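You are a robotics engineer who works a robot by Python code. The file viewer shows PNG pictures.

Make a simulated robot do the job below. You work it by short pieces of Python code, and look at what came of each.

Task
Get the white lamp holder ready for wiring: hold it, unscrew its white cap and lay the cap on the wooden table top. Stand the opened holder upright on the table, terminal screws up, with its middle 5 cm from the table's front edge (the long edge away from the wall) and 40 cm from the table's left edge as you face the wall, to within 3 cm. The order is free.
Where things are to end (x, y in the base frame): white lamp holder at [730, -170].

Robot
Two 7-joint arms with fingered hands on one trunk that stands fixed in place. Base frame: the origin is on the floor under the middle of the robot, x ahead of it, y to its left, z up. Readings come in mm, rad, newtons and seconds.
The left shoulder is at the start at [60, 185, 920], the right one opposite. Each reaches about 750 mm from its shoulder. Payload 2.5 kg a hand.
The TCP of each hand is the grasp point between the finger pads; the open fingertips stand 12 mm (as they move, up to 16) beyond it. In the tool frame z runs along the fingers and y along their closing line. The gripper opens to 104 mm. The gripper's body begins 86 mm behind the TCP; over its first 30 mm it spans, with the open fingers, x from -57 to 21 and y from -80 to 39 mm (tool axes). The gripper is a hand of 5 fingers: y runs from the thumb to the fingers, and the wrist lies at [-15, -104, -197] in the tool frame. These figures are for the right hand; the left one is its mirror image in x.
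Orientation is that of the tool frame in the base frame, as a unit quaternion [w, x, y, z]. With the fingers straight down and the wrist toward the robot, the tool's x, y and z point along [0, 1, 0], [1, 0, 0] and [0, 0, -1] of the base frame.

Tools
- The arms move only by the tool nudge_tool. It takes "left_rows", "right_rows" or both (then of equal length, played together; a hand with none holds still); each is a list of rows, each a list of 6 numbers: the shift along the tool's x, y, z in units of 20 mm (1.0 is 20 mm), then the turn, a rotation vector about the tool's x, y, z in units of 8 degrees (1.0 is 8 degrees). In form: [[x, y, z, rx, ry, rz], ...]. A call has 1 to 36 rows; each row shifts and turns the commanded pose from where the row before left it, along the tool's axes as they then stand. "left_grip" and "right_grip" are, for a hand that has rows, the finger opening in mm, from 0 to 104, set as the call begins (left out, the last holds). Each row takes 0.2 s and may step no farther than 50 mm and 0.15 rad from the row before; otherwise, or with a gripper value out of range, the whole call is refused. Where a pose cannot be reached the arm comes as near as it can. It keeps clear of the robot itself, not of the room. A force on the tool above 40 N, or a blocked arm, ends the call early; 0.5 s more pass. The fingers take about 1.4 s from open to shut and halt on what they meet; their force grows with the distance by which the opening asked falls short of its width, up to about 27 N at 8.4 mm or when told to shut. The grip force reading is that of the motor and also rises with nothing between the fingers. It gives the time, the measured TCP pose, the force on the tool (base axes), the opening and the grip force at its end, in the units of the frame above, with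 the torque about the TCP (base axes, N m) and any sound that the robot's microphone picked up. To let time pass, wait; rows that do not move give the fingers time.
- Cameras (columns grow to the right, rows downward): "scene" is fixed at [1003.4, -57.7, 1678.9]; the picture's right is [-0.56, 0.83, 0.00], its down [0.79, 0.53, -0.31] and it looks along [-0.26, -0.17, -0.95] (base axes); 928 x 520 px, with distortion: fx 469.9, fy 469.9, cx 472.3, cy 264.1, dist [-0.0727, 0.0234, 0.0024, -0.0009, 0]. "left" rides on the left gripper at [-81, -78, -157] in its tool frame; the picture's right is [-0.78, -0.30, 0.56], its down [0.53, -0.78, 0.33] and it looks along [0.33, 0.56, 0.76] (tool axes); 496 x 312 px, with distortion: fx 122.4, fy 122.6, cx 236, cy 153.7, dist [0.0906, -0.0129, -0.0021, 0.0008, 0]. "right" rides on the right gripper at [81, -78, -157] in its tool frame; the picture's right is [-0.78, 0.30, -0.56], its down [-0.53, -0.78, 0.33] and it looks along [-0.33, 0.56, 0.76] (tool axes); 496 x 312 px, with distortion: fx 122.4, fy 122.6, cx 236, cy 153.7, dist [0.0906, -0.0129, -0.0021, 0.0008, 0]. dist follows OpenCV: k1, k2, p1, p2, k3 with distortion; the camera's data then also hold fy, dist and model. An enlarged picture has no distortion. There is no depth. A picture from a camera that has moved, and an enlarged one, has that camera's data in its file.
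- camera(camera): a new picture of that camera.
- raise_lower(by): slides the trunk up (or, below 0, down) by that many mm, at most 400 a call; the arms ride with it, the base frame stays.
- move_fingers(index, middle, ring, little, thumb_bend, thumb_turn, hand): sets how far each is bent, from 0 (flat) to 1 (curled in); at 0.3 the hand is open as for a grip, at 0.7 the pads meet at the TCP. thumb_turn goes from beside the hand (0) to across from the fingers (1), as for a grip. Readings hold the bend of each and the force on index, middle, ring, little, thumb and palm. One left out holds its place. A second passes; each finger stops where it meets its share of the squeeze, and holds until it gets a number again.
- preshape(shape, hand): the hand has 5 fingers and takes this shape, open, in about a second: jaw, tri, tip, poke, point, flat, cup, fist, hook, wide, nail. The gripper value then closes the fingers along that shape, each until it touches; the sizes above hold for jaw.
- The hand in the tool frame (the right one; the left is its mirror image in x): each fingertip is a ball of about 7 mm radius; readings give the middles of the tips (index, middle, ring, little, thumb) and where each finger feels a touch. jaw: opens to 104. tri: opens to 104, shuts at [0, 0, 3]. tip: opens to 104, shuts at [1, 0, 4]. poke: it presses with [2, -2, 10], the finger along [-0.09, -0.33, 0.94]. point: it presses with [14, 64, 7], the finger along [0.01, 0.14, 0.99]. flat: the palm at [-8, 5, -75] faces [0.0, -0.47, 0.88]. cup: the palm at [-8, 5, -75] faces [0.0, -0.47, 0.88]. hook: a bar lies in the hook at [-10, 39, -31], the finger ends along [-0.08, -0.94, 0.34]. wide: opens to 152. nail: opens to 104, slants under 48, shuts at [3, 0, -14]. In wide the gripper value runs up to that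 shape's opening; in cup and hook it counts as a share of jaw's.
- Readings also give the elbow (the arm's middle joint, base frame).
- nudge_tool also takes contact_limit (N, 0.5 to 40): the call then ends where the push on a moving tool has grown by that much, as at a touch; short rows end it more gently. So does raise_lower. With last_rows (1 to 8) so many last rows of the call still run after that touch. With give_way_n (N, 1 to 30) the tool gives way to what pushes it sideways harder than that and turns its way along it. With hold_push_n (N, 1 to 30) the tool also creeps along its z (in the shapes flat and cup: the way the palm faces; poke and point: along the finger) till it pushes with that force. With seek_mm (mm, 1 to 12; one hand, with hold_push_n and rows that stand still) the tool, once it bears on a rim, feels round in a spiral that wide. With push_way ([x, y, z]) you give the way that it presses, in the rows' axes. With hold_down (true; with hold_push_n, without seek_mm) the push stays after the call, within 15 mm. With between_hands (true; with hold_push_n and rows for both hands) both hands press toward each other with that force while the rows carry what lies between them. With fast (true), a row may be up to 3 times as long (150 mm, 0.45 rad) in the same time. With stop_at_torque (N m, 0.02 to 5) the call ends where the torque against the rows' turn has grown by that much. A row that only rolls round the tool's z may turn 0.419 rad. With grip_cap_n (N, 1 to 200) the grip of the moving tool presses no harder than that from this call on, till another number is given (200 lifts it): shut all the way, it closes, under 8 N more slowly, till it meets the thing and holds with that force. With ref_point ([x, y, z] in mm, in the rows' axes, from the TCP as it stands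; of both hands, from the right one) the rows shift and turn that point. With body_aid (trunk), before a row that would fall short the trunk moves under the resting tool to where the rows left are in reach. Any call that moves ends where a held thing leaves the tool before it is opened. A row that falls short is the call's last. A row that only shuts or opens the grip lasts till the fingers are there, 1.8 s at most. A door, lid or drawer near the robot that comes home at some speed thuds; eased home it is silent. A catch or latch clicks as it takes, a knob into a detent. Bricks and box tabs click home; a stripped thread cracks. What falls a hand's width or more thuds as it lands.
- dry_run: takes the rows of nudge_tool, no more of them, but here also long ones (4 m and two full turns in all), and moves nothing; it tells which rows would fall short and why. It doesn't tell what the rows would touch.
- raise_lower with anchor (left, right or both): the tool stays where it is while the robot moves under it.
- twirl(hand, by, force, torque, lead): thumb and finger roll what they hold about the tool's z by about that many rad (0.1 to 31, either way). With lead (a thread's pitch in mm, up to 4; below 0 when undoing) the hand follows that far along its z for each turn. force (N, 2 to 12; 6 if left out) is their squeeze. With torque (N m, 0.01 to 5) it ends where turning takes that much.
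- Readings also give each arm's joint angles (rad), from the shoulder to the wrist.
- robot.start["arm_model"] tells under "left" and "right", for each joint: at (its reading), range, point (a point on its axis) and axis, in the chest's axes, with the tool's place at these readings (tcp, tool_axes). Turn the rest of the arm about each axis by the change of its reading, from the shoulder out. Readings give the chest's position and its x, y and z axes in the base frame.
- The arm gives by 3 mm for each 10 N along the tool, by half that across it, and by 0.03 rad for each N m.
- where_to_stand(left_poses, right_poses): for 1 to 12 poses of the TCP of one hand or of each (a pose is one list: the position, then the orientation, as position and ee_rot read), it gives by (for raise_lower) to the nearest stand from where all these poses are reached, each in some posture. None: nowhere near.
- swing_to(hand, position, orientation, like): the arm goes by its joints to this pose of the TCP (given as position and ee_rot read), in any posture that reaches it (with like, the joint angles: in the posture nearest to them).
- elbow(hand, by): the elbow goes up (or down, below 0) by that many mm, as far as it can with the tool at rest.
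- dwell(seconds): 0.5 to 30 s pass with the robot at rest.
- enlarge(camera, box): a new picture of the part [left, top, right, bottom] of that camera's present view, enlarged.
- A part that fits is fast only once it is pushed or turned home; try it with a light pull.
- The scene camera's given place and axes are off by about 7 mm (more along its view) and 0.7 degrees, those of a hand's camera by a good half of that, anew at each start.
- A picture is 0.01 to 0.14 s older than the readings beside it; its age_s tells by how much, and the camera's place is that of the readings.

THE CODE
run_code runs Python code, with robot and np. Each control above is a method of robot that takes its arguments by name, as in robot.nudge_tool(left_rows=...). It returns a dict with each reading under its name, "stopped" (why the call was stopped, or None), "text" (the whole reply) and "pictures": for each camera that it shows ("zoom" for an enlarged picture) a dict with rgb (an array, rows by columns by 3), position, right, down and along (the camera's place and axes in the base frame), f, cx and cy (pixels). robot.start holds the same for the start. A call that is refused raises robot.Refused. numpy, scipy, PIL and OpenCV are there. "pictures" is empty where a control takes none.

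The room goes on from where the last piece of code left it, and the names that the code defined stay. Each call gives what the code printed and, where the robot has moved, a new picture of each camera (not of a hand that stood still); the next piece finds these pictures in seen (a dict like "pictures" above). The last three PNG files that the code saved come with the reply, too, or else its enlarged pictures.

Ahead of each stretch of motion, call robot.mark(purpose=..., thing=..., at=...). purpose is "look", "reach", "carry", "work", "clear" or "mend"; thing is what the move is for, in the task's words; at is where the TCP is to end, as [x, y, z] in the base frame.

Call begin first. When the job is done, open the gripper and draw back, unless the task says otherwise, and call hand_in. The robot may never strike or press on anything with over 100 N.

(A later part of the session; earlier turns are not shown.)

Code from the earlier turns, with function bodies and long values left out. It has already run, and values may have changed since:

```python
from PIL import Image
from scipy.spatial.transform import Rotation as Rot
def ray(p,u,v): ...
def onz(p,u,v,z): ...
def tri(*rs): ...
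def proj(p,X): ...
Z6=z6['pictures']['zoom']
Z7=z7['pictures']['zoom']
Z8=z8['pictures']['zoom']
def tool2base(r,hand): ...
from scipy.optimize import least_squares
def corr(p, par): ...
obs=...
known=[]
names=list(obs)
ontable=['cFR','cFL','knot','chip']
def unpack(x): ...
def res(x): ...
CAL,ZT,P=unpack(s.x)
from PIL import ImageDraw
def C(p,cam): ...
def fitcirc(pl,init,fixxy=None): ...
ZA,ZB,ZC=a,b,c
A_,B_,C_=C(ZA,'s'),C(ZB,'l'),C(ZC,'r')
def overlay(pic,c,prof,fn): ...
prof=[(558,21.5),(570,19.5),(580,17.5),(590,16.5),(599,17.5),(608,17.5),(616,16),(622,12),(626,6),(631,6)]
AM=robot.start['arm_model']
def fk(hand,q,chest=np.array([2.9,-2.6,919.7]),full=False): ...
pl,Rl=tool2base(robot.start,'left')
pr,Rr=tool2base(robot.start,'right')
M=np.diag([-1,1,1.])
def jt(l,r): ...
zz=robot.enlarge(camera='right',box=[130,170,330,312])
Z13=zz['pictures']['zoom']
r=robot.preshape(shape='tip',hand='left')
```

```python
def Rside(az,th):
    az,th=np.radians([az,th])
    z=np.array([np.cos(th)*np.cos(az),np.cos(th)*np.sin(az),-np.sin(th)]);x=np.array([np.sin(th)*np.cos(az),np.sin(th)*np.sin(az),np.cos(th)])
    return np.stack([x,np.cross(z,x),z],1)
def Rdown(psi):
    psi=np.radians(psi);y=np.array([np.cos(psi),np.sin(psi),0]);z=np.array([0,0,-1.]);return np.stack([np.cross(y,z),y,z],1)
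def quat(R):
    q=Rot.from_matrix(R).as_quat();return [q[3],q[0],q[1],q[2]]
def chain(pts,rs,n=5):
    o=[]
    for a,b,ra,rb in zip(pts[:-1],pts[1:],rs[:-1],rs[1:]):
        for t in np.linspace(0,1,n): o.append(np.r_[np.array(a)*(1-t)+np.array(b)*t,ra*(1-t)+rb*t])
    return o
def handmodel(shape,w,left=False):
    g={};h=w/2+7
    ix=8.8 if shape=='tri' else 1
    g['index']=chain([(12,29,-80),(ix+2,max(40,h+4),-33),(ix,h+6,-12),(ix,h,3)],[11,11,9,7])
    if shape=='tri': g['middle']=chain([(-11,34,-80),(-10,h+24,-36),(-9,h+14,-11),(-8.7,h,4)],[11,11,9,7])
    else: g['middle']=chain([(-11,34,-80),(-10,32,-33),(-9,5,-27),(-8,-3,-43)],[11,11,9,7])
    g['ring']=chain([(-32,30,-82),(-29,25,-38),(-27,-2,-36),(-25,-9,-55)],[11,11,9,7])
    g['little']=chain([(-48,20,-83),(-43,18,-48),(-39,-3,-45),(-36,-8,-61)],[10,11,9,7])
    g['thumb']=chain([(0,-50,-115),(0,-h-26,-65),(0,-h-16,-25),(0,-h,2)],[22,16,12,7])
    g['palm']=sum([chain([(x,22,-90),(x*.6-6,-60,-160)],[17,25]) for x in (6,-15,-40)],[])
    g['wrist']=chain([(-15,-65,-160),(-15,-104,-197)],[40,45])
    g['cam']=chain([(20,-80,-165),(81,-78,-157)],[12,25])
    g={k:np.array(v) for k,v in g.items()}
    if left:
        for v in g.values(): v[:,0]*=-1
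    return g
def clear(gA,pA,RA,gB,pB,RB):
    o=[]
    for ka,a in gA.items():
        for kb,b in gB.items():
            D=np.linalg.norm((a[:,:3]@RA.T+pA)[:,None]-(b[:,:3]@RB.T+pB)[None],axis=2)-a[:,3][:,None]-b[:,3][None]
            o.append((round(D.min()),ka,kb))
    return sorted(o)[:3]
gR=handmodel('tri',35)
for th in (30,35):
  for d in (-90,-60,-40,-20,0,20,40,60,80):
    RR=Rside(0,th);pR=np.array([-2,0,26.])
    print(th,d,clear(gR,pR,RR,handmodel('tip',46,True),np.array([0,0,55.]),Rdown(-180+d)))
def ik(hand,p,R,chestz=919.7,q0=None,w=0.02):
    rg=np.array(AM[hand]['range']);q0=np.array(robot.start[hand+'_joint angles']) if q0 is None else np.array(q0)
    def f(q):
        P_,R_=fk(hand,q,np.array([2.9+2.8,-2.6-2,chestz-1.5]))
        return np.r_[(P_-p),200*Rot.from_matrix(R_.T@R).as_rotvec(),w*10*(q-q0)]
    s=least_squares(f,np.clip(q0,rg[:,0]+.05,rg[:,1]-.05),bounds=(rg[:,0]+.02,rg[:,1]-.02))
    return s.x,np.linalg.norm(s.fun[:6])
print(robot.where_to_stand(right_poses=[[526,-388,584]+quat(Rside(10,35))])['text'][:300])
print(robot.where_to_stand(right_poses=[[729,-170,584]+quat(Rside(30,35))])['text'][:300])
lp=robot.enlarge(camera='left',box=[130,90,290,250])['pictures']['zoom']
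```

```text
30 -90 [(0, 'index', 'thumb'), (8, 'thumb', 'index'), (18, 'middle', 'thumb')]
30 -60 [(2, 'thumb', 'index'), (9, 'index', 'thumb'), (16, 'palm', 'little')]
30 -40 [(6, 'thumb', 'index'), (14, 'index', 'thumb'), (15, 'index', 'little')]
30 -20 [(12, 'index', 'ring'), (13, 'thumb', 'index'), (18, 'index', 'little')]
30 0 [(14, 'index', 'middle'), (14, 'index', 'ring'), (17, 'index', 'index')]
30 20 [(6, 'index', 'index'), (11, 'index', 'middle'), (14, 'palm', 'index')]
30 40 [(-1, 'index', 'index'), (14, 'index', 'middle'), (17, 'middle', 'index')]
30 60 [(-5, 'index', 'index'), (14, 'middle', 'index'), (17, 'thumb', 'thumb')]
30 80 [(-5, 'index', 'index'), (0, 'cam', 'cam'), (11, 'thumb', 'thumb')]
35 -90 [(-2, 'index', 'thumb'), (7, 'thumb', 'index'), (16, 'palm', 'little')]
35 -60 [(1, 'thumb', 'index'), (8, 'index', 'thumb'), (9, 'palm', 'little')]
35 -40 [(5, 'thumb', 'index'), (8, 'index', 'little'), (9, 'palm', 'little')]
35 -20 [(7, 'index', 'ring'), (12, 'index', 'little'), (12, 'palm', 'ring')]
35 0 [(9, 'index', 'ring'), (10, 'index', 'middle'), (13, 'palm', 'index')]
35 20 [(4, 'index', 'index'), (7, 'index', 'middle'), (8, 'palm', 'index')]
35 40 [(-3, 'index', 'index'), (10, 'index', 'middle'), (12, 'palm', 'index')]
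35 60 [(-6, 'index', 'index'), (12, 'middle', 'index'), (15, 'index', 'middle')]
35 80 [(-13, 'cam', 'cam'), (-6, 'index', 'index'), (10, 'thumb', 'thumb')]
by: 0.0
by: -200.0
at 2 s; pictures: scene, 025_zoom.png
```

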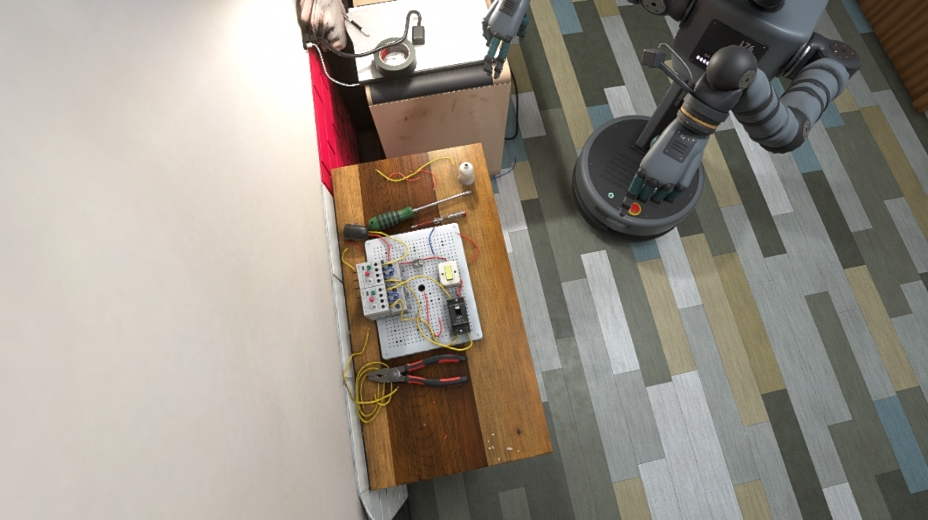

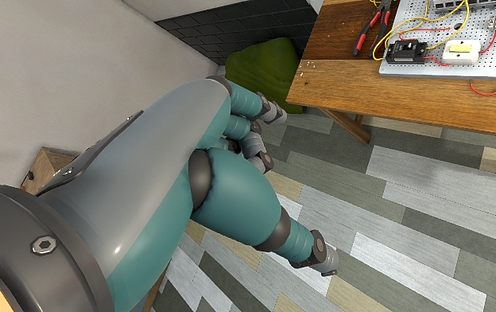

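```python
from scipy.spatial.transform import Slerp
def rows_from(p0,R0,poses):
    rows=[];p,R=np.array(p0,float),R0
    for p1,R1 in poses:
        rows.append([float(v) for v in np.r_[R.T@(np.array(p1)-p)/20,np.degrees(Rot.from_matrix(R.T@R1).as_rotvec())/8]]);p,R=np.array(p1,float),R1
    return rows
def Rlay(tau,phi,pos,yawoff=0):
    tau,phi=np.radians([tau,phi]);l=np.array([np.sin(phi),-np.cos(phi),0]);u=-np.array([0,0,1.])*np.cos(tau)-l*np.sin(tau)
    w=np.array([15,-104,-197.]);h=w-(w@u)*u;h/=np.linalg.norm(h)
    H=np.r_[np.array([60,185])-np.array(pos[:2]),0];H/=np.linalg.norm(H);H=Rot.from_euler('z',yawoff,degrees=True).apply(H);U=np.array([0,0,1.])
    return np.stack([H,U,np.cross(H,U)],1)@np.stack([h,u,np.cross(h,u)],1).T
for tau,phi in ((30,0),(35,20),(35,40),(38,40),(42,40),(46,40)):
    pos=[555,-311,575];R=Rlay(tau,phi,pos)
    print(tau,phi,R[:,2],np.array(pos)+R@[15,-104,-197],robot.where_to_stand(left_poses=[pos+quat(R)])['text'][:200])
cur=r
pl,Rl=tool2base(cur,'left');pr,Rr=tool2base(cur,'right')
for (x,y,z) in ((470,-70,800),(500,-100,800),(430,-40,800)):
  for az in (70,85,100):
    d=-5
    RR=Rside(az,32);RL=Rdown(az-180+d)
    qr,er=ik('right',np.array([x,y,z]),RR);ql,el=ik('left',np.array([x,y,z+29]),RL)
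    t=robot.dry_run(right_rows=rows_from(pr,Rr,[([x,y,z],RR),([x,y,z],RR)]),left_rows=rows_from(pl,Rl,[([x,y,z+130],RL),([x,y,z+29],RL)]))
    print((x,y,z),az,qr,round(er,1),ql,round(el,1),t['text'][:400])
```

```text
Traceback (most recent call last):
  File "code11", line 14, in <module>
    pos=[555,-311,575];R=Rlay(tau,phi,pos)
                         ~~~~^^^^^^^^^^^^^
  File "code11", line 11, in Rlay
    H=np.r_[np.array([60,185])-np.array(pos[:2]),0];H/=np.linalg.norm(H);H=Rot.from_euler('z',yawoff,degrees=True).apply(H);U=np.array([0,0,1.])
                                                    ^^^^^^^^^^^^^^^^^^^^
numpy._core._exceptions._UFuncOutputCastingError: Cannot cast ufunc 'divide' output from dtype('float64') to dtype('int64') with casting rule 'same_kind'
at 2 s; pictures: none, as the robot has not moved
```

```python
def Rlay(tau,phi,pos,yawoff=0):
    tau,phi=np.radians([tau,phi]);l=np.array([np.sin(phi),-np.cos(phi),0]);u=-np.array([0,0,1.])*np.cos(tau)-l*np.sin(tau)
    w=np.array([15,-104,-197.]);h=w-(w@u)*u;h/=np.linalg.norm(h)
    H=np.r_[np.array([60.,185])-np.array(pos[:2]),0];H/=np.linalg.norm(H);H=Rot.from_euler('z',yawoff,degrees=True).apply(H);U=np.array([0,0,1.])
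    return np.stack([H,U,np.cross(H,U)],1)@np.stack([h,u,np.cross(h,u)],1).T
for tau,phi in ((30,0),(35,20),(35,40),(38,40),(42,40),(46,40)):
    pos=[555,-311,575];R=Rlay(tau,phi,pos)
    print(tau,phi,R[:,2],np.array(pos)+R@[15,-104,-197],robot.where_to_stand(left_poses=[pos+quat(R)])['text'][:200])
cur=r
pl,Rl=tool2base(cur,'left');pr,Rr=tool2base(cur,'right')
for (x,y,z) in ((470,-70,800),(500,-100,800),(430,-40,800)):
  for az in (70,85,100):
    d=-5
    RR=Rside(az,32);RL=Rdown(az-180+d)
    qr,er=ik('right',np.array([x,y,z]),RR);ql,el=ik('left',np.array([x,y,z+29]),RL)
    t=robot.dry_run(right_rows=rows_from(pr,Rr,[([x,y,z],RR),([x,y,z],RR)]),left_rows=rows_from(pl,Rl,[([x,y,z+130],RL),([x,y,z+29],RL)]))
    print((x,y,z),az,qr,round(er,1),ql,round(el,1),t['text'][:400])
```

```text
30 0 [ 0.38 -0.32 -0.87] [ 421.38 -177.11  693.61] by: None
35 20 [ 0.36 -0.45 -0.82] [ 414.84 -170.56  677.38] by: None
35 40 [ 0.27 -0.5  -0.82] [ 417.81 -173.53  685.15] by: None
38 40 [ 0.3  -0.54 -0.79] [ 414.08 -169.79  675.25] by: None
42 40 [ 0.33 -0.58 -0.74] [ 409.64 -165.35  661.64] by: None
46 40 [ 0.36 -0.62 -0.69] [ 405.85 -161.55  647.6 ] by: -200.0
(470, -70, 800) 70 [ 0.37  0.16 -0.03  2.3   0.54 -1.52  1.11] 0.0 [ 1.46 -0.19 -0.45  0.73  1.21 -1.95 -1.16] 0.0 left hand would fall short: row 1, 2 (row 1: joint 4 at its end (1 is at the shoulder); short by 6.0 mm and 0.14 rad; another posture of the arm reaches the last pose; with body_aid the robot looks for a place from which the rows are in reach)
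left fingertips at the last pose, as now bent (base frame): [[444.0, -122.0, 827.0], [478.0, -70.0, 873.0], [495.0, -74.0, 882.0], [506.0, -78.0, 885.0], [4
(470, -70, 800) 85 [ 0.44  0.29  0.02  2.11  0.92 -1.47  0.92] 0.0 [ 1.36 -0.11 -0.49  1.02  1.21 -1.87 -0.82] 0.0 every row is in reach
left fingertips at the last pose, as now bent (base frame): [[458.0, -126.0, 827.0], [478.0, -68.0, 873.0], [495.0, -67.0, 882.0], [507.0, -68.0, 885.0], [479.0, -11.0, 827.0]]
right fingertips at the last pose, as now bent (base frame): [[527.0, -66.0, 807.0], [528.0, -75.0, 791.0], [456.0, -127.0, 809.0], [455.0, -140.0, 802.0], [409.0, -61.0, 800.0]]
(470, -70, 800) 100 [ 0.56  0.33  0.01  1.87  1.2  -1.51  0.67] 0.0 [ 1.29 -0.04 -0.55  1.23  1.16 -1.79 -0.51] 0.0 every row is in reach
left fingertips at the last pose, as now bent (base frame): [[473.0, -127.0, 827.0], [478.0, -66.0, 873.0], [493.0, -60.0, 882.0], [505.0, -58.0, 885.0], [464.0, -11.0, 827.0]]
right fingertips at the last pose, as now bent (base frame): [[525.0, -51.0, 807.0], [527.0, -60.0, 791.0], [471.0, -129.0, 809.0], [474.0, -141.0, 802.0], [410.0, -77.0, 800.0]]
(500, -100, 800) 70 [ 0.43  0.23  0.04  2.16  0.65 -1.46  1.04] 0.0 [ 1.74 -0.31 -0.81  0.15  1.54 -1.74 -1.42] 10.9 left hand would fall short: row 1, 2 (row 1: the arm is stretched; short by 26.0 mm and 0.541 rad; no clear posture reaches the last pose from here; it does with the tool turned by [0.175, -0.489, 0.0] rad about the base axes; with body_aid the robot looks for a place from which the rows are in reach)
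left fingertips at the last pose, as now bent (base frame): [[474.0, -152.0, 827.0], [509.0, -100
(500, -100, 800) 85 [ 0.51  0.34  0.06  1.95  1.   -1.44  0.82] 0.0 [ 1.54 -0.25 -0.45  0.56  1.11 -1.75 -1.03] 0.0 left hand would fall short: row 1, 2 (row 1: the arm is stretched; short by 13.0 mm and 0.244 rad; another posture of the arm reaches the last pose; with body_aid the robot looks for a place from which the rows are in reach)
left fingertips at the last pose, as now bent (base frame): [[488.0, -156.0, 827.0], [508.0, -98.0, 873.0], [525.0, -97.0, 882.0], [537.0, -98.0, 885.0], [509.0, -41.0, 827.0]
(500, -100, 800) 100 [ 0.65  0.35  0.05  1.68  1.24 -1.53  0.55] 0.0 [ 1.41 -0.16 -0.54  0.91  1.1  -1.7  -0.65] 0.0 every row is in reach
left fingertips at the last pose, as now bent (base frame): [[503.0, -157.0, 827.0], [508.0, -96.0, 873.0], [523.0, -90.0, 882.0], [535.0, -88.0, 885.0], [494.0, -41.0, 827.0]]
right fingertips at the last pose, as now bent (base frame): [[555.0, -81.0, 807.0], [557.0, -90.0, 791.0], [501.0, -159.0, 809.0], [503.0, -171.0, 802.0], [440.0, -107.0, 800.0]]
(430, -40, 800) 70 [ 0.29  0.08 -0.13  2.47  0.4  -1.6   1.16] 0.0 [ 1.32 -0.01 -0.56  1.18  1.44 -1.99 -0.9 ] 0.0 every row is in reach
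left fingertips at the last pose, as now bent (base frame): [[404.0, -92.0, 827.0], [439.0, -40.0, 873.0], [455.0, -44.0, 882.0], [466.0, -48.0, 885.0], [454.0, 14.0, 827.0]]
right fingertips at the last pose, as now bent (base frame): [[486.0, -51.0, 807.0], [484.0, -60.0, 791.0], [401.0, -92.0, 809.0], [397.0, -103.0, 802.0], [373.0, -16.0, 800.0]]
(430, -40, 800) 85 [ 0.36  0.23 -0.04  2.31  0.82 -1.52  1.02] 0.0 [ 1.23  0.   -0.48  1.37  1.3  -1.96 -0.64] 0.0 every row is in reach
left fingertips at the last pose, as now bent (base frame): [[418.0, -96.0, 827.0], [439.0, -38.0, 873.0], [455.0, -37.0, 882.0], [467.0, -38.0, 885.0], [439.0, 19.0, 827.0]]
right fingertips at the last pose, as now bent (base frame): [[487.0, -36.0, 807.0], [488.0, -45.0, 791.0], [416.0, -97.0, 809.0], [415.0, -109.0, 802.0], [369.0, -31.0, 800.0]]
(430, -40, 800) 100 [ 0.47  0.31 -0.03  2.09  1.15 -1.51  0.81] 0.0 [ 1.2   0.06 -0.52  1.53  1.23 -1.88 -0.36] 0.0 every row is in reach
left fingertips at the last pose, as now bent (base frame): [[433.0, -97.0, 827.0], [438.0, -36.0, 873.0], [453.0, -30.0, 882.0], [465.0, -28.0, 885.0], [424.0, 19.0, 827.0]]
right fingertips at the last pose, as now bent (base frame): [[485.0, -21.0, 807.0], [487.0, -29.0, 791.0], [431.0, -99.0, 809.0], [434.0, -111.0, 802.0], [370.0, -47.0, 800.0]]
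at 2 s; pictures: scene
```

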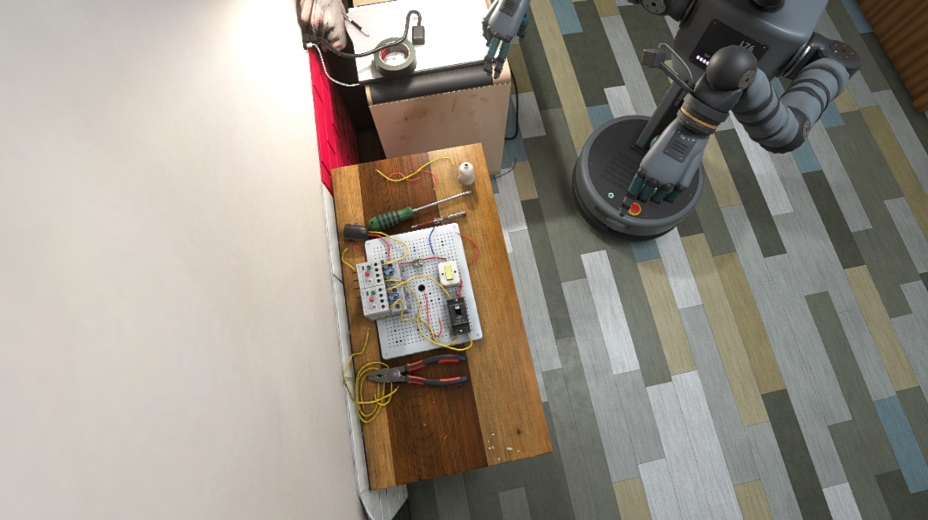

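```python
E0=np.array([412.7,-415.6]);ES=np.array([1,1])/np.sqrt(2);EN=np.array([1,-1])/np.sqrt(2)
def tab(s,n): return E0+s*ES+n*EN
from scipy.optimize import minimize
rgL=np.array(AM['left']['range'])
def fkc(hand,q,cz,full=False): return fk(hand,q,np.array([5.7,-4.6,cz-1.5]),full)
def best(s,n,marg=.06):
    tgt=np.r_[tab(s,n),580]
    def cons(x):
        P_,R_=fkc('left',x[:7],x[7]*100);return (P_+R_@[0,0,4]-tgt)/100
    def obj(x):
        P_,R_=fkc('left',x[:7],x[7]*100);return R_[2,2]
    b=[(a+marg,c-marg) for a,c in rgL]+[(5,9.3)]
    o=minimize(obj,np.r_[1.6,-.3,-1.2,.5,1.2,-.8,-.5,6.9],bounds=b,constraints={'type':'eq','fun':cons},method='SLSQP')
    P_,R_,pts=fkc('left',o.x[:7],o.x[7]*100,True)
    return o.success,round(np.degrees(np.arccos(-R_[2,2])),1),o.x,pts[5],pts[3]
for n in (25,35,45):
  for s in (100,150,200,250,300,350): print(s,n,tab(s,n),best(s,n))
```

```text
100 25 [ 501.09 -362.57] (True, np.float64(47.8), array([ 1.57, -0.34, -1.57,  0.9 ,  0.53, -0.19,  1.16,  6.38]), array([ 412.91, -160.98,  636.94]), array([310.41,  73.36, 636.9 ]))
150 25 [ 536.44 -327.21] (True, np.float64(36.3), array([ 1.57, -0.34, -1.57,  0.79,  1.07, -0.34,  0.61,  6.81]), array([ 436.1 , -149.4 ,  679.86]), array([310.41,  73.36, 679.82]))
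200 25 [ 571.8  -291.86] (True, np.float64(30.6), array([ 1.57, -0.34, -1.57,  0.69,  1.18, -0.43,  0.5 ,  7.01]), array([ 459.26, -134.64,  699.48]), array([310.41,  73.36, 699.44]))
250 25 [ 607.15 -256.5 ] (True, np.float64(28.1), array([ 1.57, -0.34, -1.57,  0.58,  1.22, -0.47,  0.46,  7.09]), array([ 481.46, -116.8 ,  707.84]), array([310.41,  73.36, 707.8 ]))
300 25 [ 642.51 -221.15] (True, np.float64(28.2), array([ 1.57, -0.34, -1.57,  0.46,  1.22, -0.47,  0.47,  7.09]), array([501.77, -96.36, 707.58]), array([310.41,  73.36, 707.54]))
350 25 [ 677.87 -185.79] (True, np.float64(30.9), array([ 1.57, -0.34, -1.57,  0.35,  1.18, -0.42,  0.5 ,  7.  ]), array([519.42, -74.06, 698.62]), array([310.41,  73.36, 698.58]))
100 35 [ 508.16 -369.64] (False, np.float64(62.5), array([ 1.57, -0.34, -1.57,  0.89,  2.44,  0.23, -0.66,  5.83]), array([ 414.93, -160.09,  581.54]), array([310.41,  73.36, 581.47]))
150 35 [ 543.51 -334.28] (True, np.float64(42.5), array([ 1.57, -0.34, -1.57,  0.79,  0.86, -0.25,  0.83,  6.59]), array([ 437.37, -148.68,  657.08]), array([310.41,  73.36, 657.04]))
200 35 [ 578.87 -298.93] (True, np.float64(35.7), array([ 1.57, -0.34, -1.57,  0.68,  1.08, -0.35,  0.6 ,  6.83]), array([ 460.01, -134.1 ,  681.79]), array([310.41,  73.36, 681.73]))
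250 35 [ 614.23 -263.57] (True, np.float64(32.9), array([ 1.57, -0.34, -1.57,  0.57,  1.14, -0.39,  0.54,  6.93]), array([ 481.69, -116.6 ,  691.76]), array([310.41,  73.36, 691.71]))
300 35 [ 649.58 -228.22] (True, np.float64(33.0), array([ 1.57, -0.34, -1.57,  0.46,  1.14, -0.39,  0.54,  6.93]), array([501.54, -96.61, 691.45]), array([310.41,  73.36, 691.39]))
350 35 [ 684.94 -192.86] (True, np.float64(36.0), array([ 1.57, -0.34, -1.57,  0.35,  1.08, -0.34,  0.61,  6.82]), array([518.88, -74.84, 680.75]), array([310.41,  73.36, 680.72]))
100 45 [ 515.23 -376.71] (False, np.float64(62.4), array([ 1.57, -0.34, -1.57,  0.89,  2.43,  0.23, -0.67,  5.79]), array([ 413.52, -160.71,  577.12]), array([310.41,  73.36, 577.06]))
150 45 [ 550.59 -341.35] (True, np.float64(52.6), array([ 1.56, -0.34, -1.64,  0.76,  2.8 ,  0.11, -1.14,  6.36]), array([ 443.4 , -144.75,  618.93]), array([310.41,  73.41, 631.01]))
200 45 [ 585.94 -306.  ] (True, np.float64(42.0), array([ 1.57, -0.34, -1.57,  0.68,  0.88, -0.26,  0.8 ,  6.61]), array([ 460.71, -133.59,  659.06]), array([310.41,  73.36, 659.02]))
250 45 [ 621.3  -270.64] (True, np.float64(38.5), array([ 1.57, -0.34, -1.57,  0.57,  1.01, -0.31,  0.68,  6.73]), array([ 481.9 , -116.41,  671.85]), array([310.41,  73.36, 671.81]))
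300 45 [ 656.65 -235.29] (True, np.float64(38.6), array([ 1.57, -0.34, -1.57,  0.46,  1.01, -0.3 ,  0.68,  6.73]), array([501.34, -96.84, 671.46]), array([310.41,  73.36, 671.42]))
350 45 [ 692.01 -199.93] (True, np.float64(42.4), array([ 1.57, -0.34, -1.57,  0.36,  0.86, -0.25,  0.82,  6.59]), array([518.35, -75.57, 657.68]), array([310.41,  73.36, 657.65]))
at 2 s; pictures: none, as the robot has not moved
```

```python
from scipy.special import comb
def path(ctrl,Rs,n,rt=None,ease=0.6):
    # Bezier through control points; orientation slerp over Rs at fractions rt
    ctrl=np.array(ctrl,float);k=len(ctrl)-1
    tt=np.linspace(0,1,400);B=np.stack([comb(k,i)*tt**i*(1-tt)**(k-i) for i in range(k+1)],1)@ctrl
    L=np.r_[0,np.cumsum(np.linalg.norm(np.diff(B,axis=0),axis=1))];L=L/L[-1] if L[-1]>1e-6 else tt
    rt=np.linspace(0,1,len(Rs)) if rt is None else rt
    sl=Slerp(rt,Rot.from_matrix(np.array(Rs)));o=[]
    for i in range(1,n+1):
        t=i/n;u=min(1,(1-ease)*t+ease*(3*t*t-2*t**3))
        o.append((np.array([np.interp(u,L,B[:,j]) for j in range(3)]),sl(u).as_matrix()))
    return o
def mx(rows):
    a=np.array(rows);return round(np.linalg.norm(a[:,:3],axis=1).max()*20,1),round(np.radians(np.linalg.norm(a[:,3:],axis=1).max()*8),3)
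def show(r,h):
    print({k.replace(h+'_',''):v for k,v in r.items() if k.startswith(h+'_')},'stopped:',r['stopped'],'clock',r['clock'],r['chest position'])
for s_,n_ in ((270,26),(240,26)):
  for tau,phi in ((33,30),(36,30),(39,30),(42,30)):
    pos=list(tab(s_,n_-2))+[580];R=Rlay(tau,phi,pos,-8)
    print(s_,tau,phi,robot.where_to_stand(left_poses=[pos+quat(R)])['text'][:100])
TH=33
Rg=Rside(10,TH);H0=np.array([527.7,-388.1])
fw=np.array([np.cos(np.radians(10)),np.sin(np.radians(10)),0])
G=np.r_[H0,584.]-2*fw
PRE=G-60*Rg[:,2]
pr,Rr=tool2base(cur,'right')
ps=path([pr,[390,-400,720],PRE-60*Rg[:,2],PRE],[Rr,Rg],19)
rows=rows_from(pr,Rr,ps);print(mx(rows),PRE)
print(robot.dry_run(right_rows=rows)['text'])
```

```text
270 33 30 by: None
270 36 30 by: None
270 39 30 by: None
270 42 30 by: None
240 33 30 by: None
240 36 30 by: None
240 39 30 by: None
240 42 30 by: -200.0
(np.float64(17.8), np.float64(0.114)) [ 476.17 -397.19  616.68]
every row is in reach
right fingertips at the last pose, as now bent (base frame): [[492.0, -452.0, 624.0], [483.0, -454.0, 608.0], [415.0, -398.0, 627.0], [402.0, -400.0, 620.0], [466.0, -336.0, 617.0]]
at 2 s; pictures: scene
```

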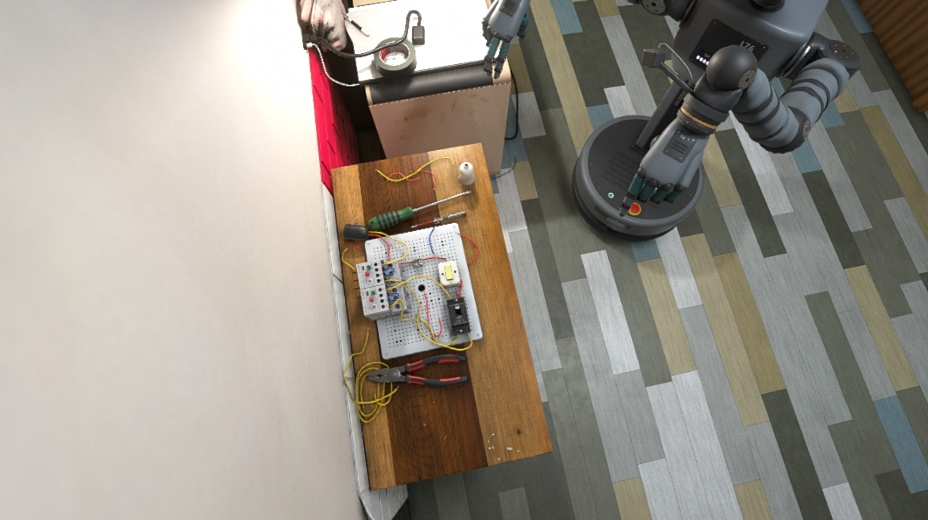

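```python
pl,Rl=tool2base(cur,'left')
for s_,n_ in ((270,24),(240,24),(240,34)):
  for tau,phi,yo in ((30,20,-8),(34,20,-8),(38,20,-8),(38,20,0),(42,20,-5),(46,20,-5)):
    pos=list(tab(s_,n_))+[580];R=Rlay(tau,phi,pos,yo)
    wz=(R@[15,-104,-197])[2]
    p1=np.array([pos[0],pos[1],918-wz])
    rows_=rows_from(pl,Rl,path([pl,p1],[Rl,R],10))
    t=robot.dry_run(left_rows=rows_)['text'].split('\n')[0]
    q,e=ik('left',p1,R,w=0.002)
    print(s_,n_,tau,phi,yo,round(wz),q,round(e,1),t[:170])
```

```text
270 24 30 20 -8 119 [ 1.36 -0.38 -0.91  0.59  0.61 -0.64  0.43] 0.0 every row is in reach
270 24 34 20 -8 106 [ 1.3  -0.35 -0.86  0.71  0.5  -0.64  0.48] 0.0 every row is in reach
270 24 38 20 -8 92 [ 1.27 -0.32 -0.86  0.79  0.45 -0.62  0.55] 0.0 every row is in reach
270 24 38 20 0 92 [ 1.28 -0.34 -0.94  0.83  0.2  -0.71  0.87] 0.0 every row is in reach
270 24 42 20 -5 78 [ 1.24 -0.3  -0.88  0.88  0.27 -0.62  0.74] 0.0 every row is in reach
270 24 46 20 -5 63 [ 1.22 -0.29 -0.86  0.93  0.2  -0.59  0.78] 0.0 every row is in reach
240 24 30 20 -8 119 [ 1.37 -0.38 -1.02  0.64  0.66 -0.65  0.5 ] 0.0 every row is in reach
240 24 34 20 -8 106 [ 1.28 -0.37 -0.88  0.75  0.49 -0.66  0.5 ] 0.0 every row is in reach
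240 24 38 20 -8 92 [ 1.26 -0.34 -0.88  0.83  0.44 -0.63  0.56] 0.0 every row is in reach
240 24 38 20 0 92 [ 1.26 -0.37 -0.96  0.86  0.19 -0.73  0.88] 0.0 every row is in reach
240 24 42 20 -5 78 [ 1.23 -0.33 -0.9   0.91  0.26 -0.64  0.75] 0.0 every row is in reach
240 24 46 20 -5 63 [ 1.2  -0.32 -0.88  0.96  0.19 -0.61  0.79] 0.0 every row is in reach
240 34 30 20 -8 119 [ 1.57 -0.38 -1.57  0.54  1.14 -0.45  0.65] 3.3 left hand would fall short: row 10 (row 10: the arm would meet the robot's body; short by 11.0 mm and 0.035 rad; no clear posture reaches the last pose from here; with bo
240 34 34 20 -8 106 [ 1.41 -0.38 -1.11  0.61  0.7  -0.54  0.57] 0.0 every row is in reach
240 34 38 20 -8 92 [ 1.31 -0.38 -0.9   0.71  0.49 -0.57  0.54] 0.0 every row is in reach
240 34 38 20 0 92 [ 1.36 -0.38 -1.09  0.75  0.29 -0.66  0.96] 0.0 every row is in reach
240 34 42 20 -5 78 [ 1.26 -0.37 -0.89  0.81  0.28 -0.58  0.72] 0.0 every row is in reach
240 34 46 20 -5 63 [ 1.24 -0.36 -0.87  0.86  0.21 -0.55  0.78] 0.0 every row is in reach
at 2 s; pictures: scene
```

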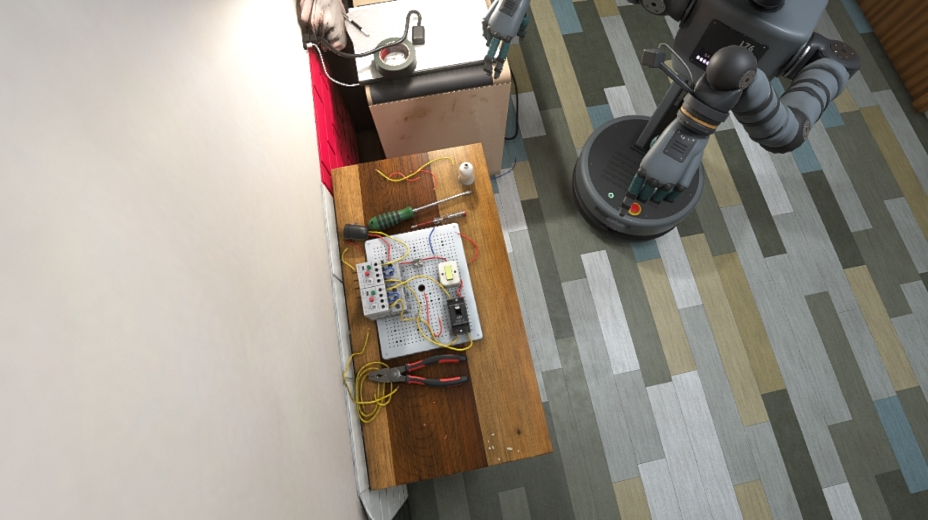

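```python
robot.mark(purpose='reach',thing='white lamp holder',at=[float(v) for v in G])
ps=path([pr,[390,-400,720],PRE-60*Rg[:,2],PRE],[Rr,Rg],17)
rows=rows_from(pr,Rr,ps);print(mx(rows))
cur=robot.nudge_tool(right_rows=rows,right_grip=68);show(cur,'right')
cmdR=(PRE.copy(),Rg.copy())
pic=cur['pictures']['right'];uv=proj(C(pic,'r'),[[527.7,-388.1,595]])[0];print(uv)
ZR1=robot.enlarge(camera='right',box=[int(uv[0]-55),int(uv[1]-35),int(uv[0]+55),int(uv[1]+35)])['pictures']['zoom']
ZS1=robot.enlarge(camera='scene',box=[440,120,540,200])['pictures']['zoom']
```

```text
(np.float64(19.9), np.float64(0.127))
{'position': [474.3, -396.9, 617.3], 'ee_rot': [-0.042, 0.876, 0.076, 0.475], 'contact_force': [-0.4, 0.8, 0.5], 'wrist_torque': [0.0, -0.01, -0.02], 'opening': 68.2, 'gripper_force': 0.0, 'shape': 'tri', 'bend': [0.44, 0.44, 0.95, 0.96, 0.44, 0.99], 'finger forces': [0.0, 0.0, 0.0, 0.1, 0.1, 0.0], 'fingertips': [[9.0, 40.3, 4.1], [-8.0, 41.8, 4.2], [-24.4, -7.2, -55.6], [-36.6, -7.6, -61.5], [0.2, -42.2, 3.3]], 'joint angles': [-0.077, 0.105, 0.457, 1.923, -0.056, -0.789, 1.4], 'elbow': [58.7, -221.9, 651.2]} stopped: None clock 6.2 [4.7, -0.8, 920.5]
Traceback (most recent call last):
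  File "code16", line 7, in <module>
    pic=cur['pictures']['right'];uv=proj(C(pic,'r'),[[527.7,-388.1,595]])[0];print(uv)
        ~~~~~~~~~~~~~~~^^^^^^^^^
KeyError: 'right'
at 6 s; pictures: scene, right
```

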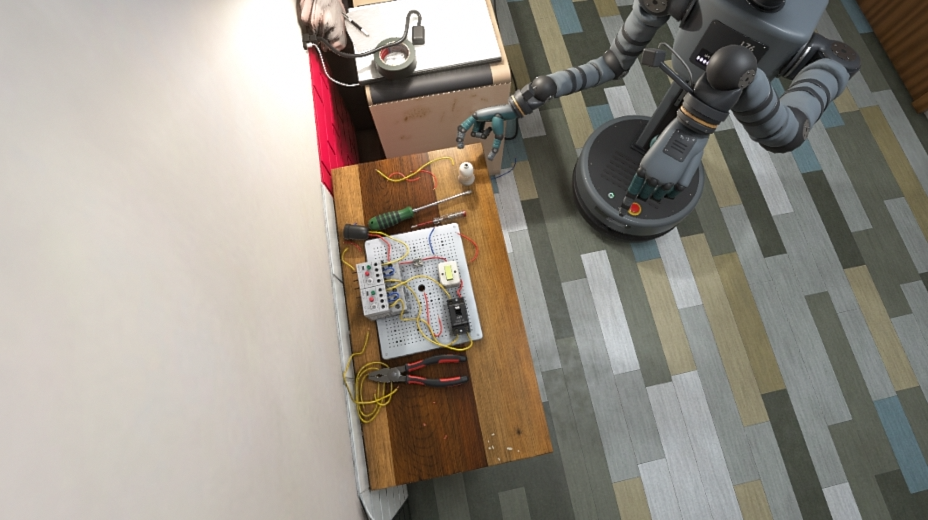

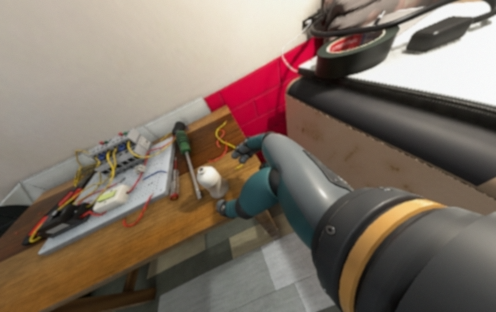

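```python
pic=seen['right'];uv=proj(C(pic,'r'),[[527.7,-388.1,595]])[0];print(uv)
ZR1=robot.enlarge(camera='right',box=[175,135,275,225])['pictures']['zoom']
ZS1=robot.enlarge(camera='scene',box=[440,105,540,200])['pictures']['zoom']
def ov(pic,c,prof,pts,fn,sc=1,axis=None):
    im=Image.fromarray(pic['rgb']).resize((pic['rgb'].shape[1]*sc,pic['rgb'].shape[0]*sc),Image.LANCZOS);d=ImageDraw.Draw(im)
    t=np.linspace(0,2*np.pi,80)
    for z,r in prof:
        uv=(proj(pic,np.stack([c[0]+r*np.cos(t),c[1]+r*np.sin(t),z+0*t],1))+.5)*sc-.5;d.line([tuple(x) for x in uv],fill=(255,0,0),width=1)
    for X in pts:
        u,v=(proj(pic,X)[0]+.5)*sc-.5;rr=7*pic['f']/((X-pic['position'])@pic['along'])*sc;d.ellipse([u-rr,v-rr,u+rr,v+rr],outline=(0,255,0))
    im.save(fn)
def tipsW(r,h):
    p,R=tool2base(r,h);return np.array(r[h+'_fingertips'])@R.T+p
prof=[(561,21.3),(601.1,18.2),(631,4.3)]
ov(C(ZR1,'r'),H0,prof,tipsW(cur,'right'),'a.png',2);ov(C(ZS1,'s'),H0,prof,tipsW(cur,'right'),'b.png')
```

```text
[213.6  180.51]
at 6 s; pictures: a.png, b.png
```

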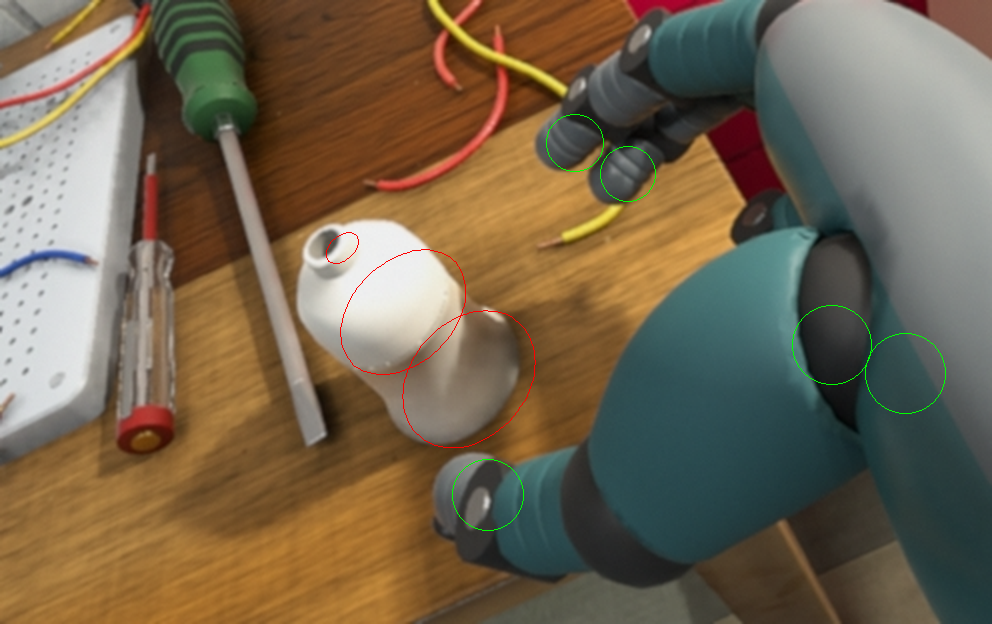

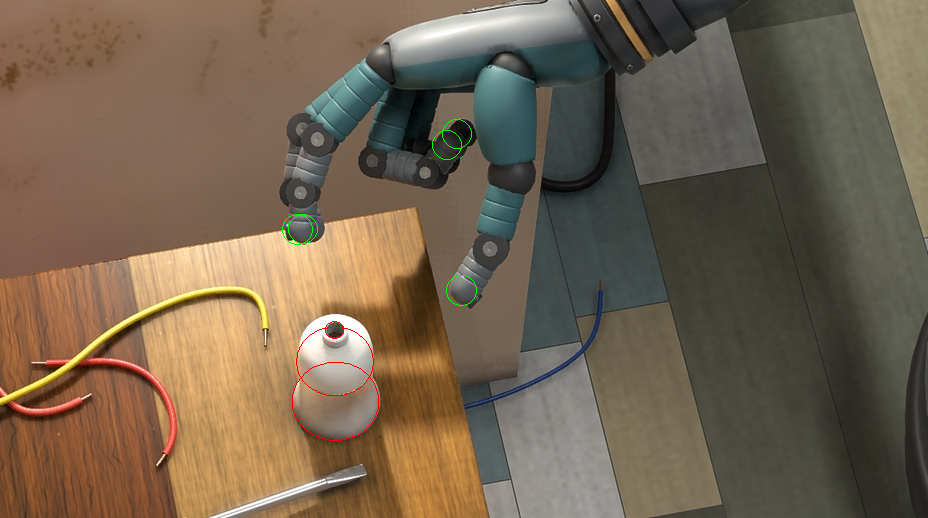

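```python
h2=lambda u,v:((u+.5)/2-.5,(v+.5)/2-.5)
obs['hole'].append(('r',ZR1,*h2(324,244)))
obs['ytip'].append(('r',ZR1,*h2(539,247)))
obs['rtip'].append(('r',ZR1,*h2(364,182)))
obs['sd'].append(('r',ZR1,*h2(316,441)))
T=tipsW(cur,'right')
known2=[('s',ZS1,T[0],(301,229),1.5),('s',ZS1,T[4],(461,290),1.5),('r',ZR1,T[0],h2(563,142),1.5),('r',ZR1,T[1],h2(616,176),1.5)]
def res(x):
    c,zt,P=unpack(x);r=[]
    for k,s in (('s',1),('l',.6),('r',.6)):
        r+=list(c[k][:3]/(np.array([5,5,9])*s))+list(c[k][3:]/(np.radians(.7)*s))
    for n,X in zip(names,P):
        for cam,pic,u,v in obs[n]:
            r+=list((proj(corr(pic,c[cam]),X)[0]-[u,v])/1.5)
        if n in ontable: r.append((X[2]-zt)/.5)
    for cam,pic,X,uv in known:
        r+=list((proj(corr(pic,c[cam]),X)[0]-uv)/8)
    for cam,pic,X,uv,sg in known2:
        r+=list((proj(corr(pic,c[cam]),X)[0]-uv)/sg)
    return np.array(r)
s2=least_squares(res,s.x if hasattr(s,'x') else np.r_[np.concatenate([CAL[k] for k in 'slr']),ZT,P.ravel()],x_scale='jac');CAL,ZT,P=unpack(s2.x)
print(s2.cost,{k:np.r_[v[:3],np.degrees(v[3:])] for k,v in CAL.items()},ZT)
for n,X in zip(names,P):print(n,X)
print(res(s2.x))
cov=np.linalg.inv(s2.jac.T@s2.jac);print(np.sqrt(np.diag(cov))[18:22])
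A_,B_,C_,D_=C(ZA,'s'),C(ZB,'l'),C(ZC,'r'),C(ZR1,'r')
print('foot',fitcirc([(A_,[(352,330),(366,382),(410,423),(470,437),(530,422),(577,378),(590,330)]),(D_,[h2(*p) for p in [(395,425),(430,443),(480,425),(512,388),(519,350)]])],[528,-388,558,21]))
print('seam',fitcirc([(A_,[(378,271),(410,300),(467,314),(520,301),(556,270)]),(D_,[h2(*p) for p in [(365,372),(400,363),(432,337),(450,303)]])],[528,-388,595,18]))
# joints of the open hand, from the side view
pr,Rr=tool2base(cur,'right')
for n,uv,x in (('iM',(380,63),12),('iP',(317,139),10),('iD',(300,193),9),('mP',(301,127),-10),('rP',(372,161),-29),('rD',(426,173),-27),('tM',(510,177),0),('tI',(489,249),0)):
    o,d=ray(C(ZS1,'s'),*uv);o=Rr.T@(o-pr);d=Rr.T@d;print(n,o+d*(x+7-o[0])/d[0])
```

```text
18.31349894613109 {'s': array([ 0.19,  2.56,  3.51, -0.97,  0.29,  0.11]), 'l': array([ 2.19, -0.51,  3.41,  0.09, -0.02, -0.16]), 'r': array([ 5.53, -0.14, -0.04,  0.39, -0.16, -0.16])} 558.7996415130715
hole [ 529.26 -388.64  632.24]
ytip [ 523.9  -434.34  562.74]
rtip [ 607.21 -440.32  563.71]
sd [ 554.8  -354.56  568.77]
cFR [ 414.32 -416.15  558.69]
cFL [980.41 149.73 558.67]
knot [985.96  63.25 558.88]
chip [1027.94   65.33  558.96]
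red1 [1086.83  -67.6   562.09]
red2 [1091.4  -122.73  563.08]
screw [ 856.33 -134.59  574.53]
[ 0.04  0.51  0.39 -1.38  0.42  0.15  0.73 -0.17  0.63  0.21 -0.05 -0.38  1.84 -0.05 -0.01  0.93 -0.39 -0.39 -0.27  0.59  0.62  0.6  -0.53 -0.94  0.04 -0.32
 -0.47 -1.16 -0.78 -0.75 -1.4   0.08  0.29  0.24 -0.33 -0.33 -0.01 -0.1  -0.44 -0.89  0.39  0.59 -0.67 -0.33  0.    0.07 -0.86 -0.47 -0.04  0.39  0.84  0.1
  1.62  0.01 -0.23 -0.35 -0.28 -0.36 -0.23 -0.37 -0.99 -0.26 -0.06  0.07 -0.43  0.34  0.03  0.88  0.16  0.31  0.42  0.67  0.44  0.43  1.09  0.33  0.12  0.07
  0.22  0.12  0.54 -0.13  0.3   0.15  0.33 -0.37  0.23  0.19  0.15  0.1   0.17 -0.13  0.3  -0.68 -0.87 -0.29 -0.17  0.2   0.38  1.19 -0.46  0.6  -0.62  0.51
  1.78  0.4   0.2   0.73  0.46 -0.18]
[1.7  0.57 0.57 0.93]
foot (array([ 529.29, -388.21,  563.69,   21.41]), array([-0.3, -0.1,  0.2,  0.1,  0.1,  0.3,  0.3, -0.2, -0.3, -0.6,  0.2,  0.3]))
seam (array([ 528.54, -388.84,  602.24,   18.41]), array([ 0. ,  0.1, -0.1, -0.1, -0.1,  0.1,  0. ,  0. , -0.1]))
iM [ 19.    27.89 -79.86]
iP [ 17.    44.86 -37.99]
iD [ 16.    44.42 -12.2 ]
mP [ -3.    58.99 -39.6 ]
rP [-22.    25.26 -36.  ]
rD [-20.    -2.   -39.96]
tM [  7.   -45.41 -53.04]
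tI [  7.   -47.84 -19.23]
at 6 s; pictures: none, as the robot has not moved
```

```python
H0=np.array([529.0,-388.6])
G=np.r_[H0,586.]-3*fw
pr,Rr=tool2base(cur,'right')
robot.mark(purpose='reach',thing='white lamp holder',at=[float(v) for v in G])
rows=rows_from(pr,Rr,path([pr,G],[Rr,Rg],6))
cur=robot.nudge_tool(right_rows=rows,contact_limit=5);show(cur,'right')
ZR2=robot.enlarge(camera='right',box=[185,135,285,225])['pictures']['zoom']
ZS2=robot.enlarge(camera='scene',box=[435,135,515,200])['pictures']['zoom']
prof=[(563,21.3),(602.2,18.3),(632.2,4.3)]
ov(C(ZR2,'r'),H0,prof,tipsW(cur,'right'),'a.png',2);ov(C(ZS2,'s'),H0,prof,tipsW(cur,'right'),'b.png')
print(G,tipsW(cur,'right'))
```

```text
{'position': [528.0, -388.4, 587.1], 'ee_rot': [-0.042, 0.876, 0.076, 0.475], 'contact_force': [-0.2, 0.3, 0.3], 'wrist_torque': [-0.02, 0.04, 0.01], 'opening': 68.2, 'gripper_force': 0.0, 'shape': 'tri', 'bend': [0.44, 0.44, 0.95, 0.96, 0.44, 0.99], 'finger forces': [0.1, 0.0, 0.2, 0.0, 0.0, 0.0], 'fingertips': [[9.0, 40.3, 4.1], [-8.0, 41.8, 4.2], [-24.4, -7.2, -55.6], [-36.6, -7.6, -61.5], [0.2, -42.2, 3.3]], 'joint angles': [0.044, 0.218, 0.271, 1.649, -0.243, -0.693, 1.686], 'elbow': [91.0, -248.1, 656.7]} stopped: None clock 9.1 [4.9, -0.9, 920.2]
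[ 526.05 -389.12  586.  ] [[ 543.19 -426.66  592.35]
 [ 534.4  -429.7   578.05]
 [ 467.75 -391.68  596.99]
 [ 456.25 -393.29  589.98]
 [ 523.53 -346.34  585.53]]
at 9 s; pictures: scene, right, a.png, b.png
```

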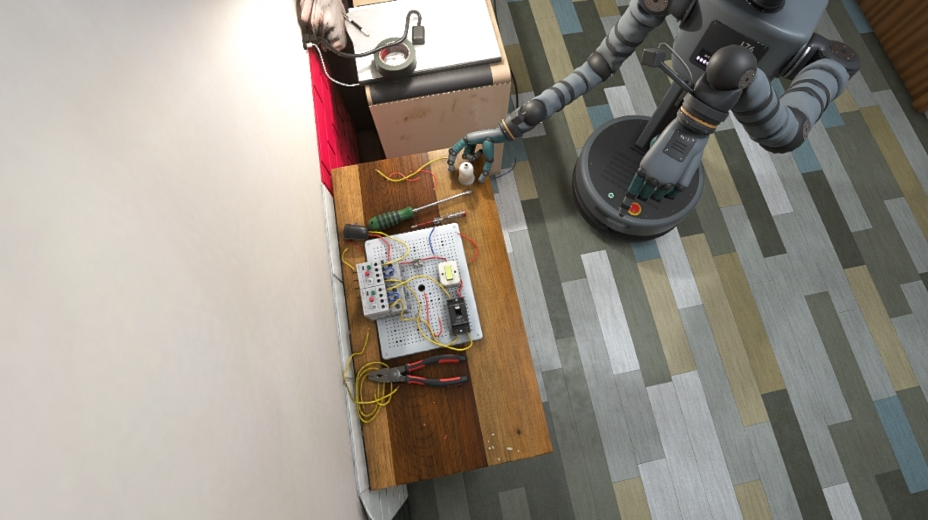

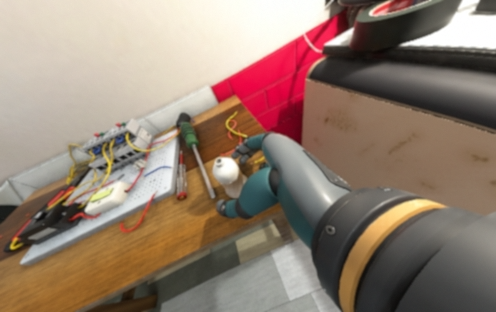

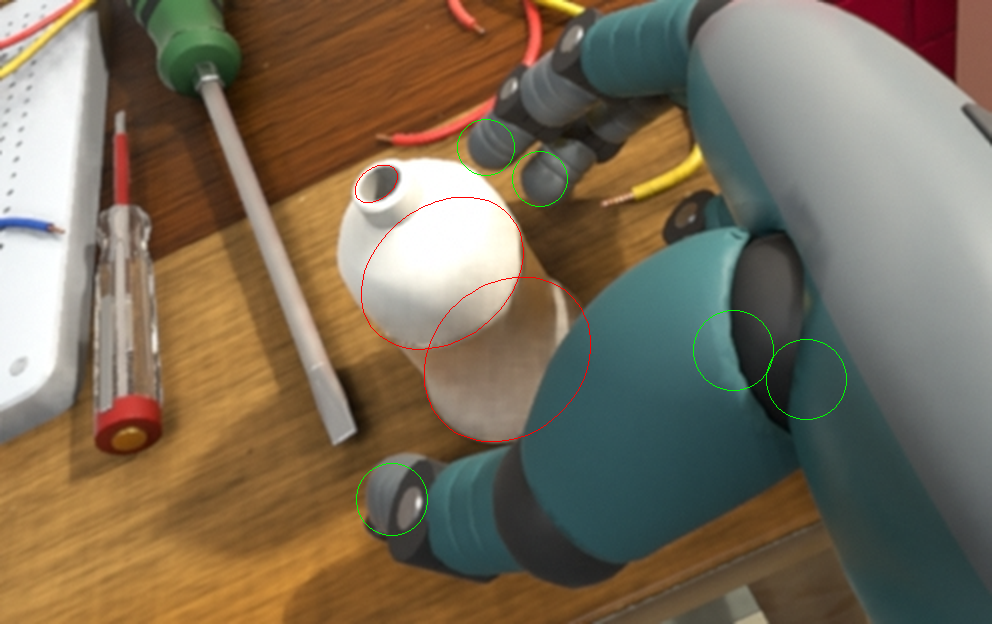

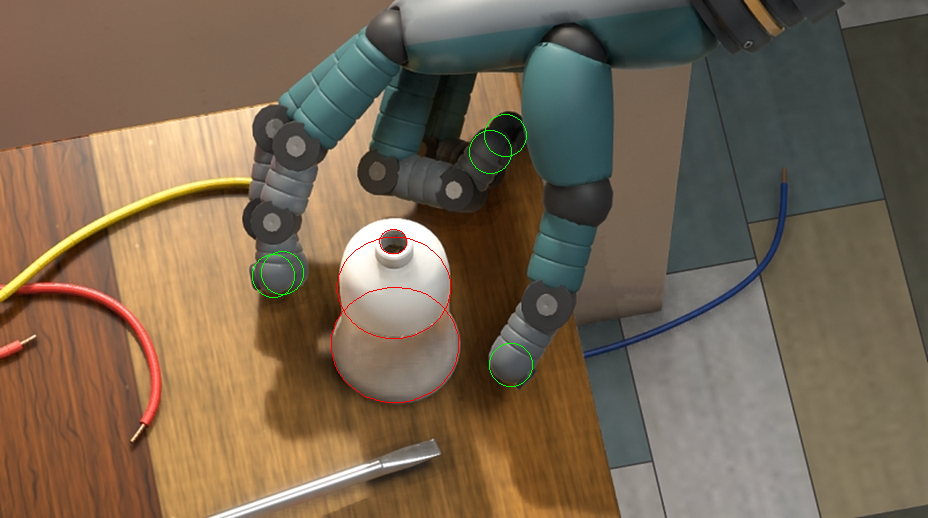

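```python
robot.mark(purpose='reach',thing='white lamp holder',at=[528,-388,587])
cur=robot.nudge_tool(right_rows=[[0,0,0,0,0,0]],right_grip=0);show(cur,'right');print(cur['text'][-400:])
ZR3=robot.enlarge(camera='right',box=[185,135,285,225])['pictures']['zoom']
ZS3=robot.enlarge(camera='scene',box=[435,135,515,200])['pictures']['zoom']
ov(C(ZR3,'r'),H0,prof,tipsW(cur,'right'),'a.png',2);ov(C(ZS3,'s'),H0,prof,tipsW(cur,'right'),'b.png')
print(tipsW(cur,'right'))
```

```text
{'position': [527.8, -388.2, 587.2], 'ee_rot': [-0.042, 0.876, 0.076, 0.475], 'contact_force': [0.9, 0.6, 0.7], 'mean force': [-0.01, 0.03, 0.21], 'wrist_torque': [-0.01, 0.0, 0.01], 'opening': 24.4, 'gripper_force': 26.5, 'shape': 'tri', 'bend': [0.61, 0.61, 0.99, 1.0, 0.57, 1.0], 'finger forces': [13.0, 13.1, 0.0, 0.0, 26.7, 0.1], 'fingertips': [[8.8, 19.0, 4.5], [-8.7, 20.0, 4.7], [-25.1, -7.3, -60.6], [-36.2, -7.5, -66.6], [-0.2, -23.2, 2.9]], 'touch': [[10.0, 14.5, 2.6], [-9.4, 13.9, 4.2], None, None, [0.8, -18.6, 3.5]], 'joint angles': [0.044, 0.218, 0.271, 1.649, -0.241, -0.695, 1.686], 'elbow': [91.0, -248.1, 656.7]} stopped: None clock 11.6 [4.9, -0.8, 920.2]
touch: [[10.0, 14.5, 2.6], [-9.4, 13.9, 4.2], -, -, [0.8, -18.6, 3.5]]
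right_joint angles: [0.044, 0.218, 0.271, 1.649, -0.241, -0.695, 1.686]
right_elbow: [91.0, -248.1, 656.7]
right joints allow a turn about the tool's z of: [3.142, -5.76]
trunk travel left (down, up): [-475.0, 375.0]
chest position: [4.9, -0.8, 920.2]
chest axes: [[1.0, 0.0, -0.0037], [0.0, 1.0, 0.0014], [0.0037, -0.0014, 1.0]]
[[ 539.53 -405.44  592.09]
 [ 530.46 -408.02  577.32]
 [ 463.03 -392.18  599.23]
 [ 452.08 -393.89  593.2 ]
 [ 526.07 -364.95  585.48]]
at 12 s; pictures: scene, right, a.png, b.png
```

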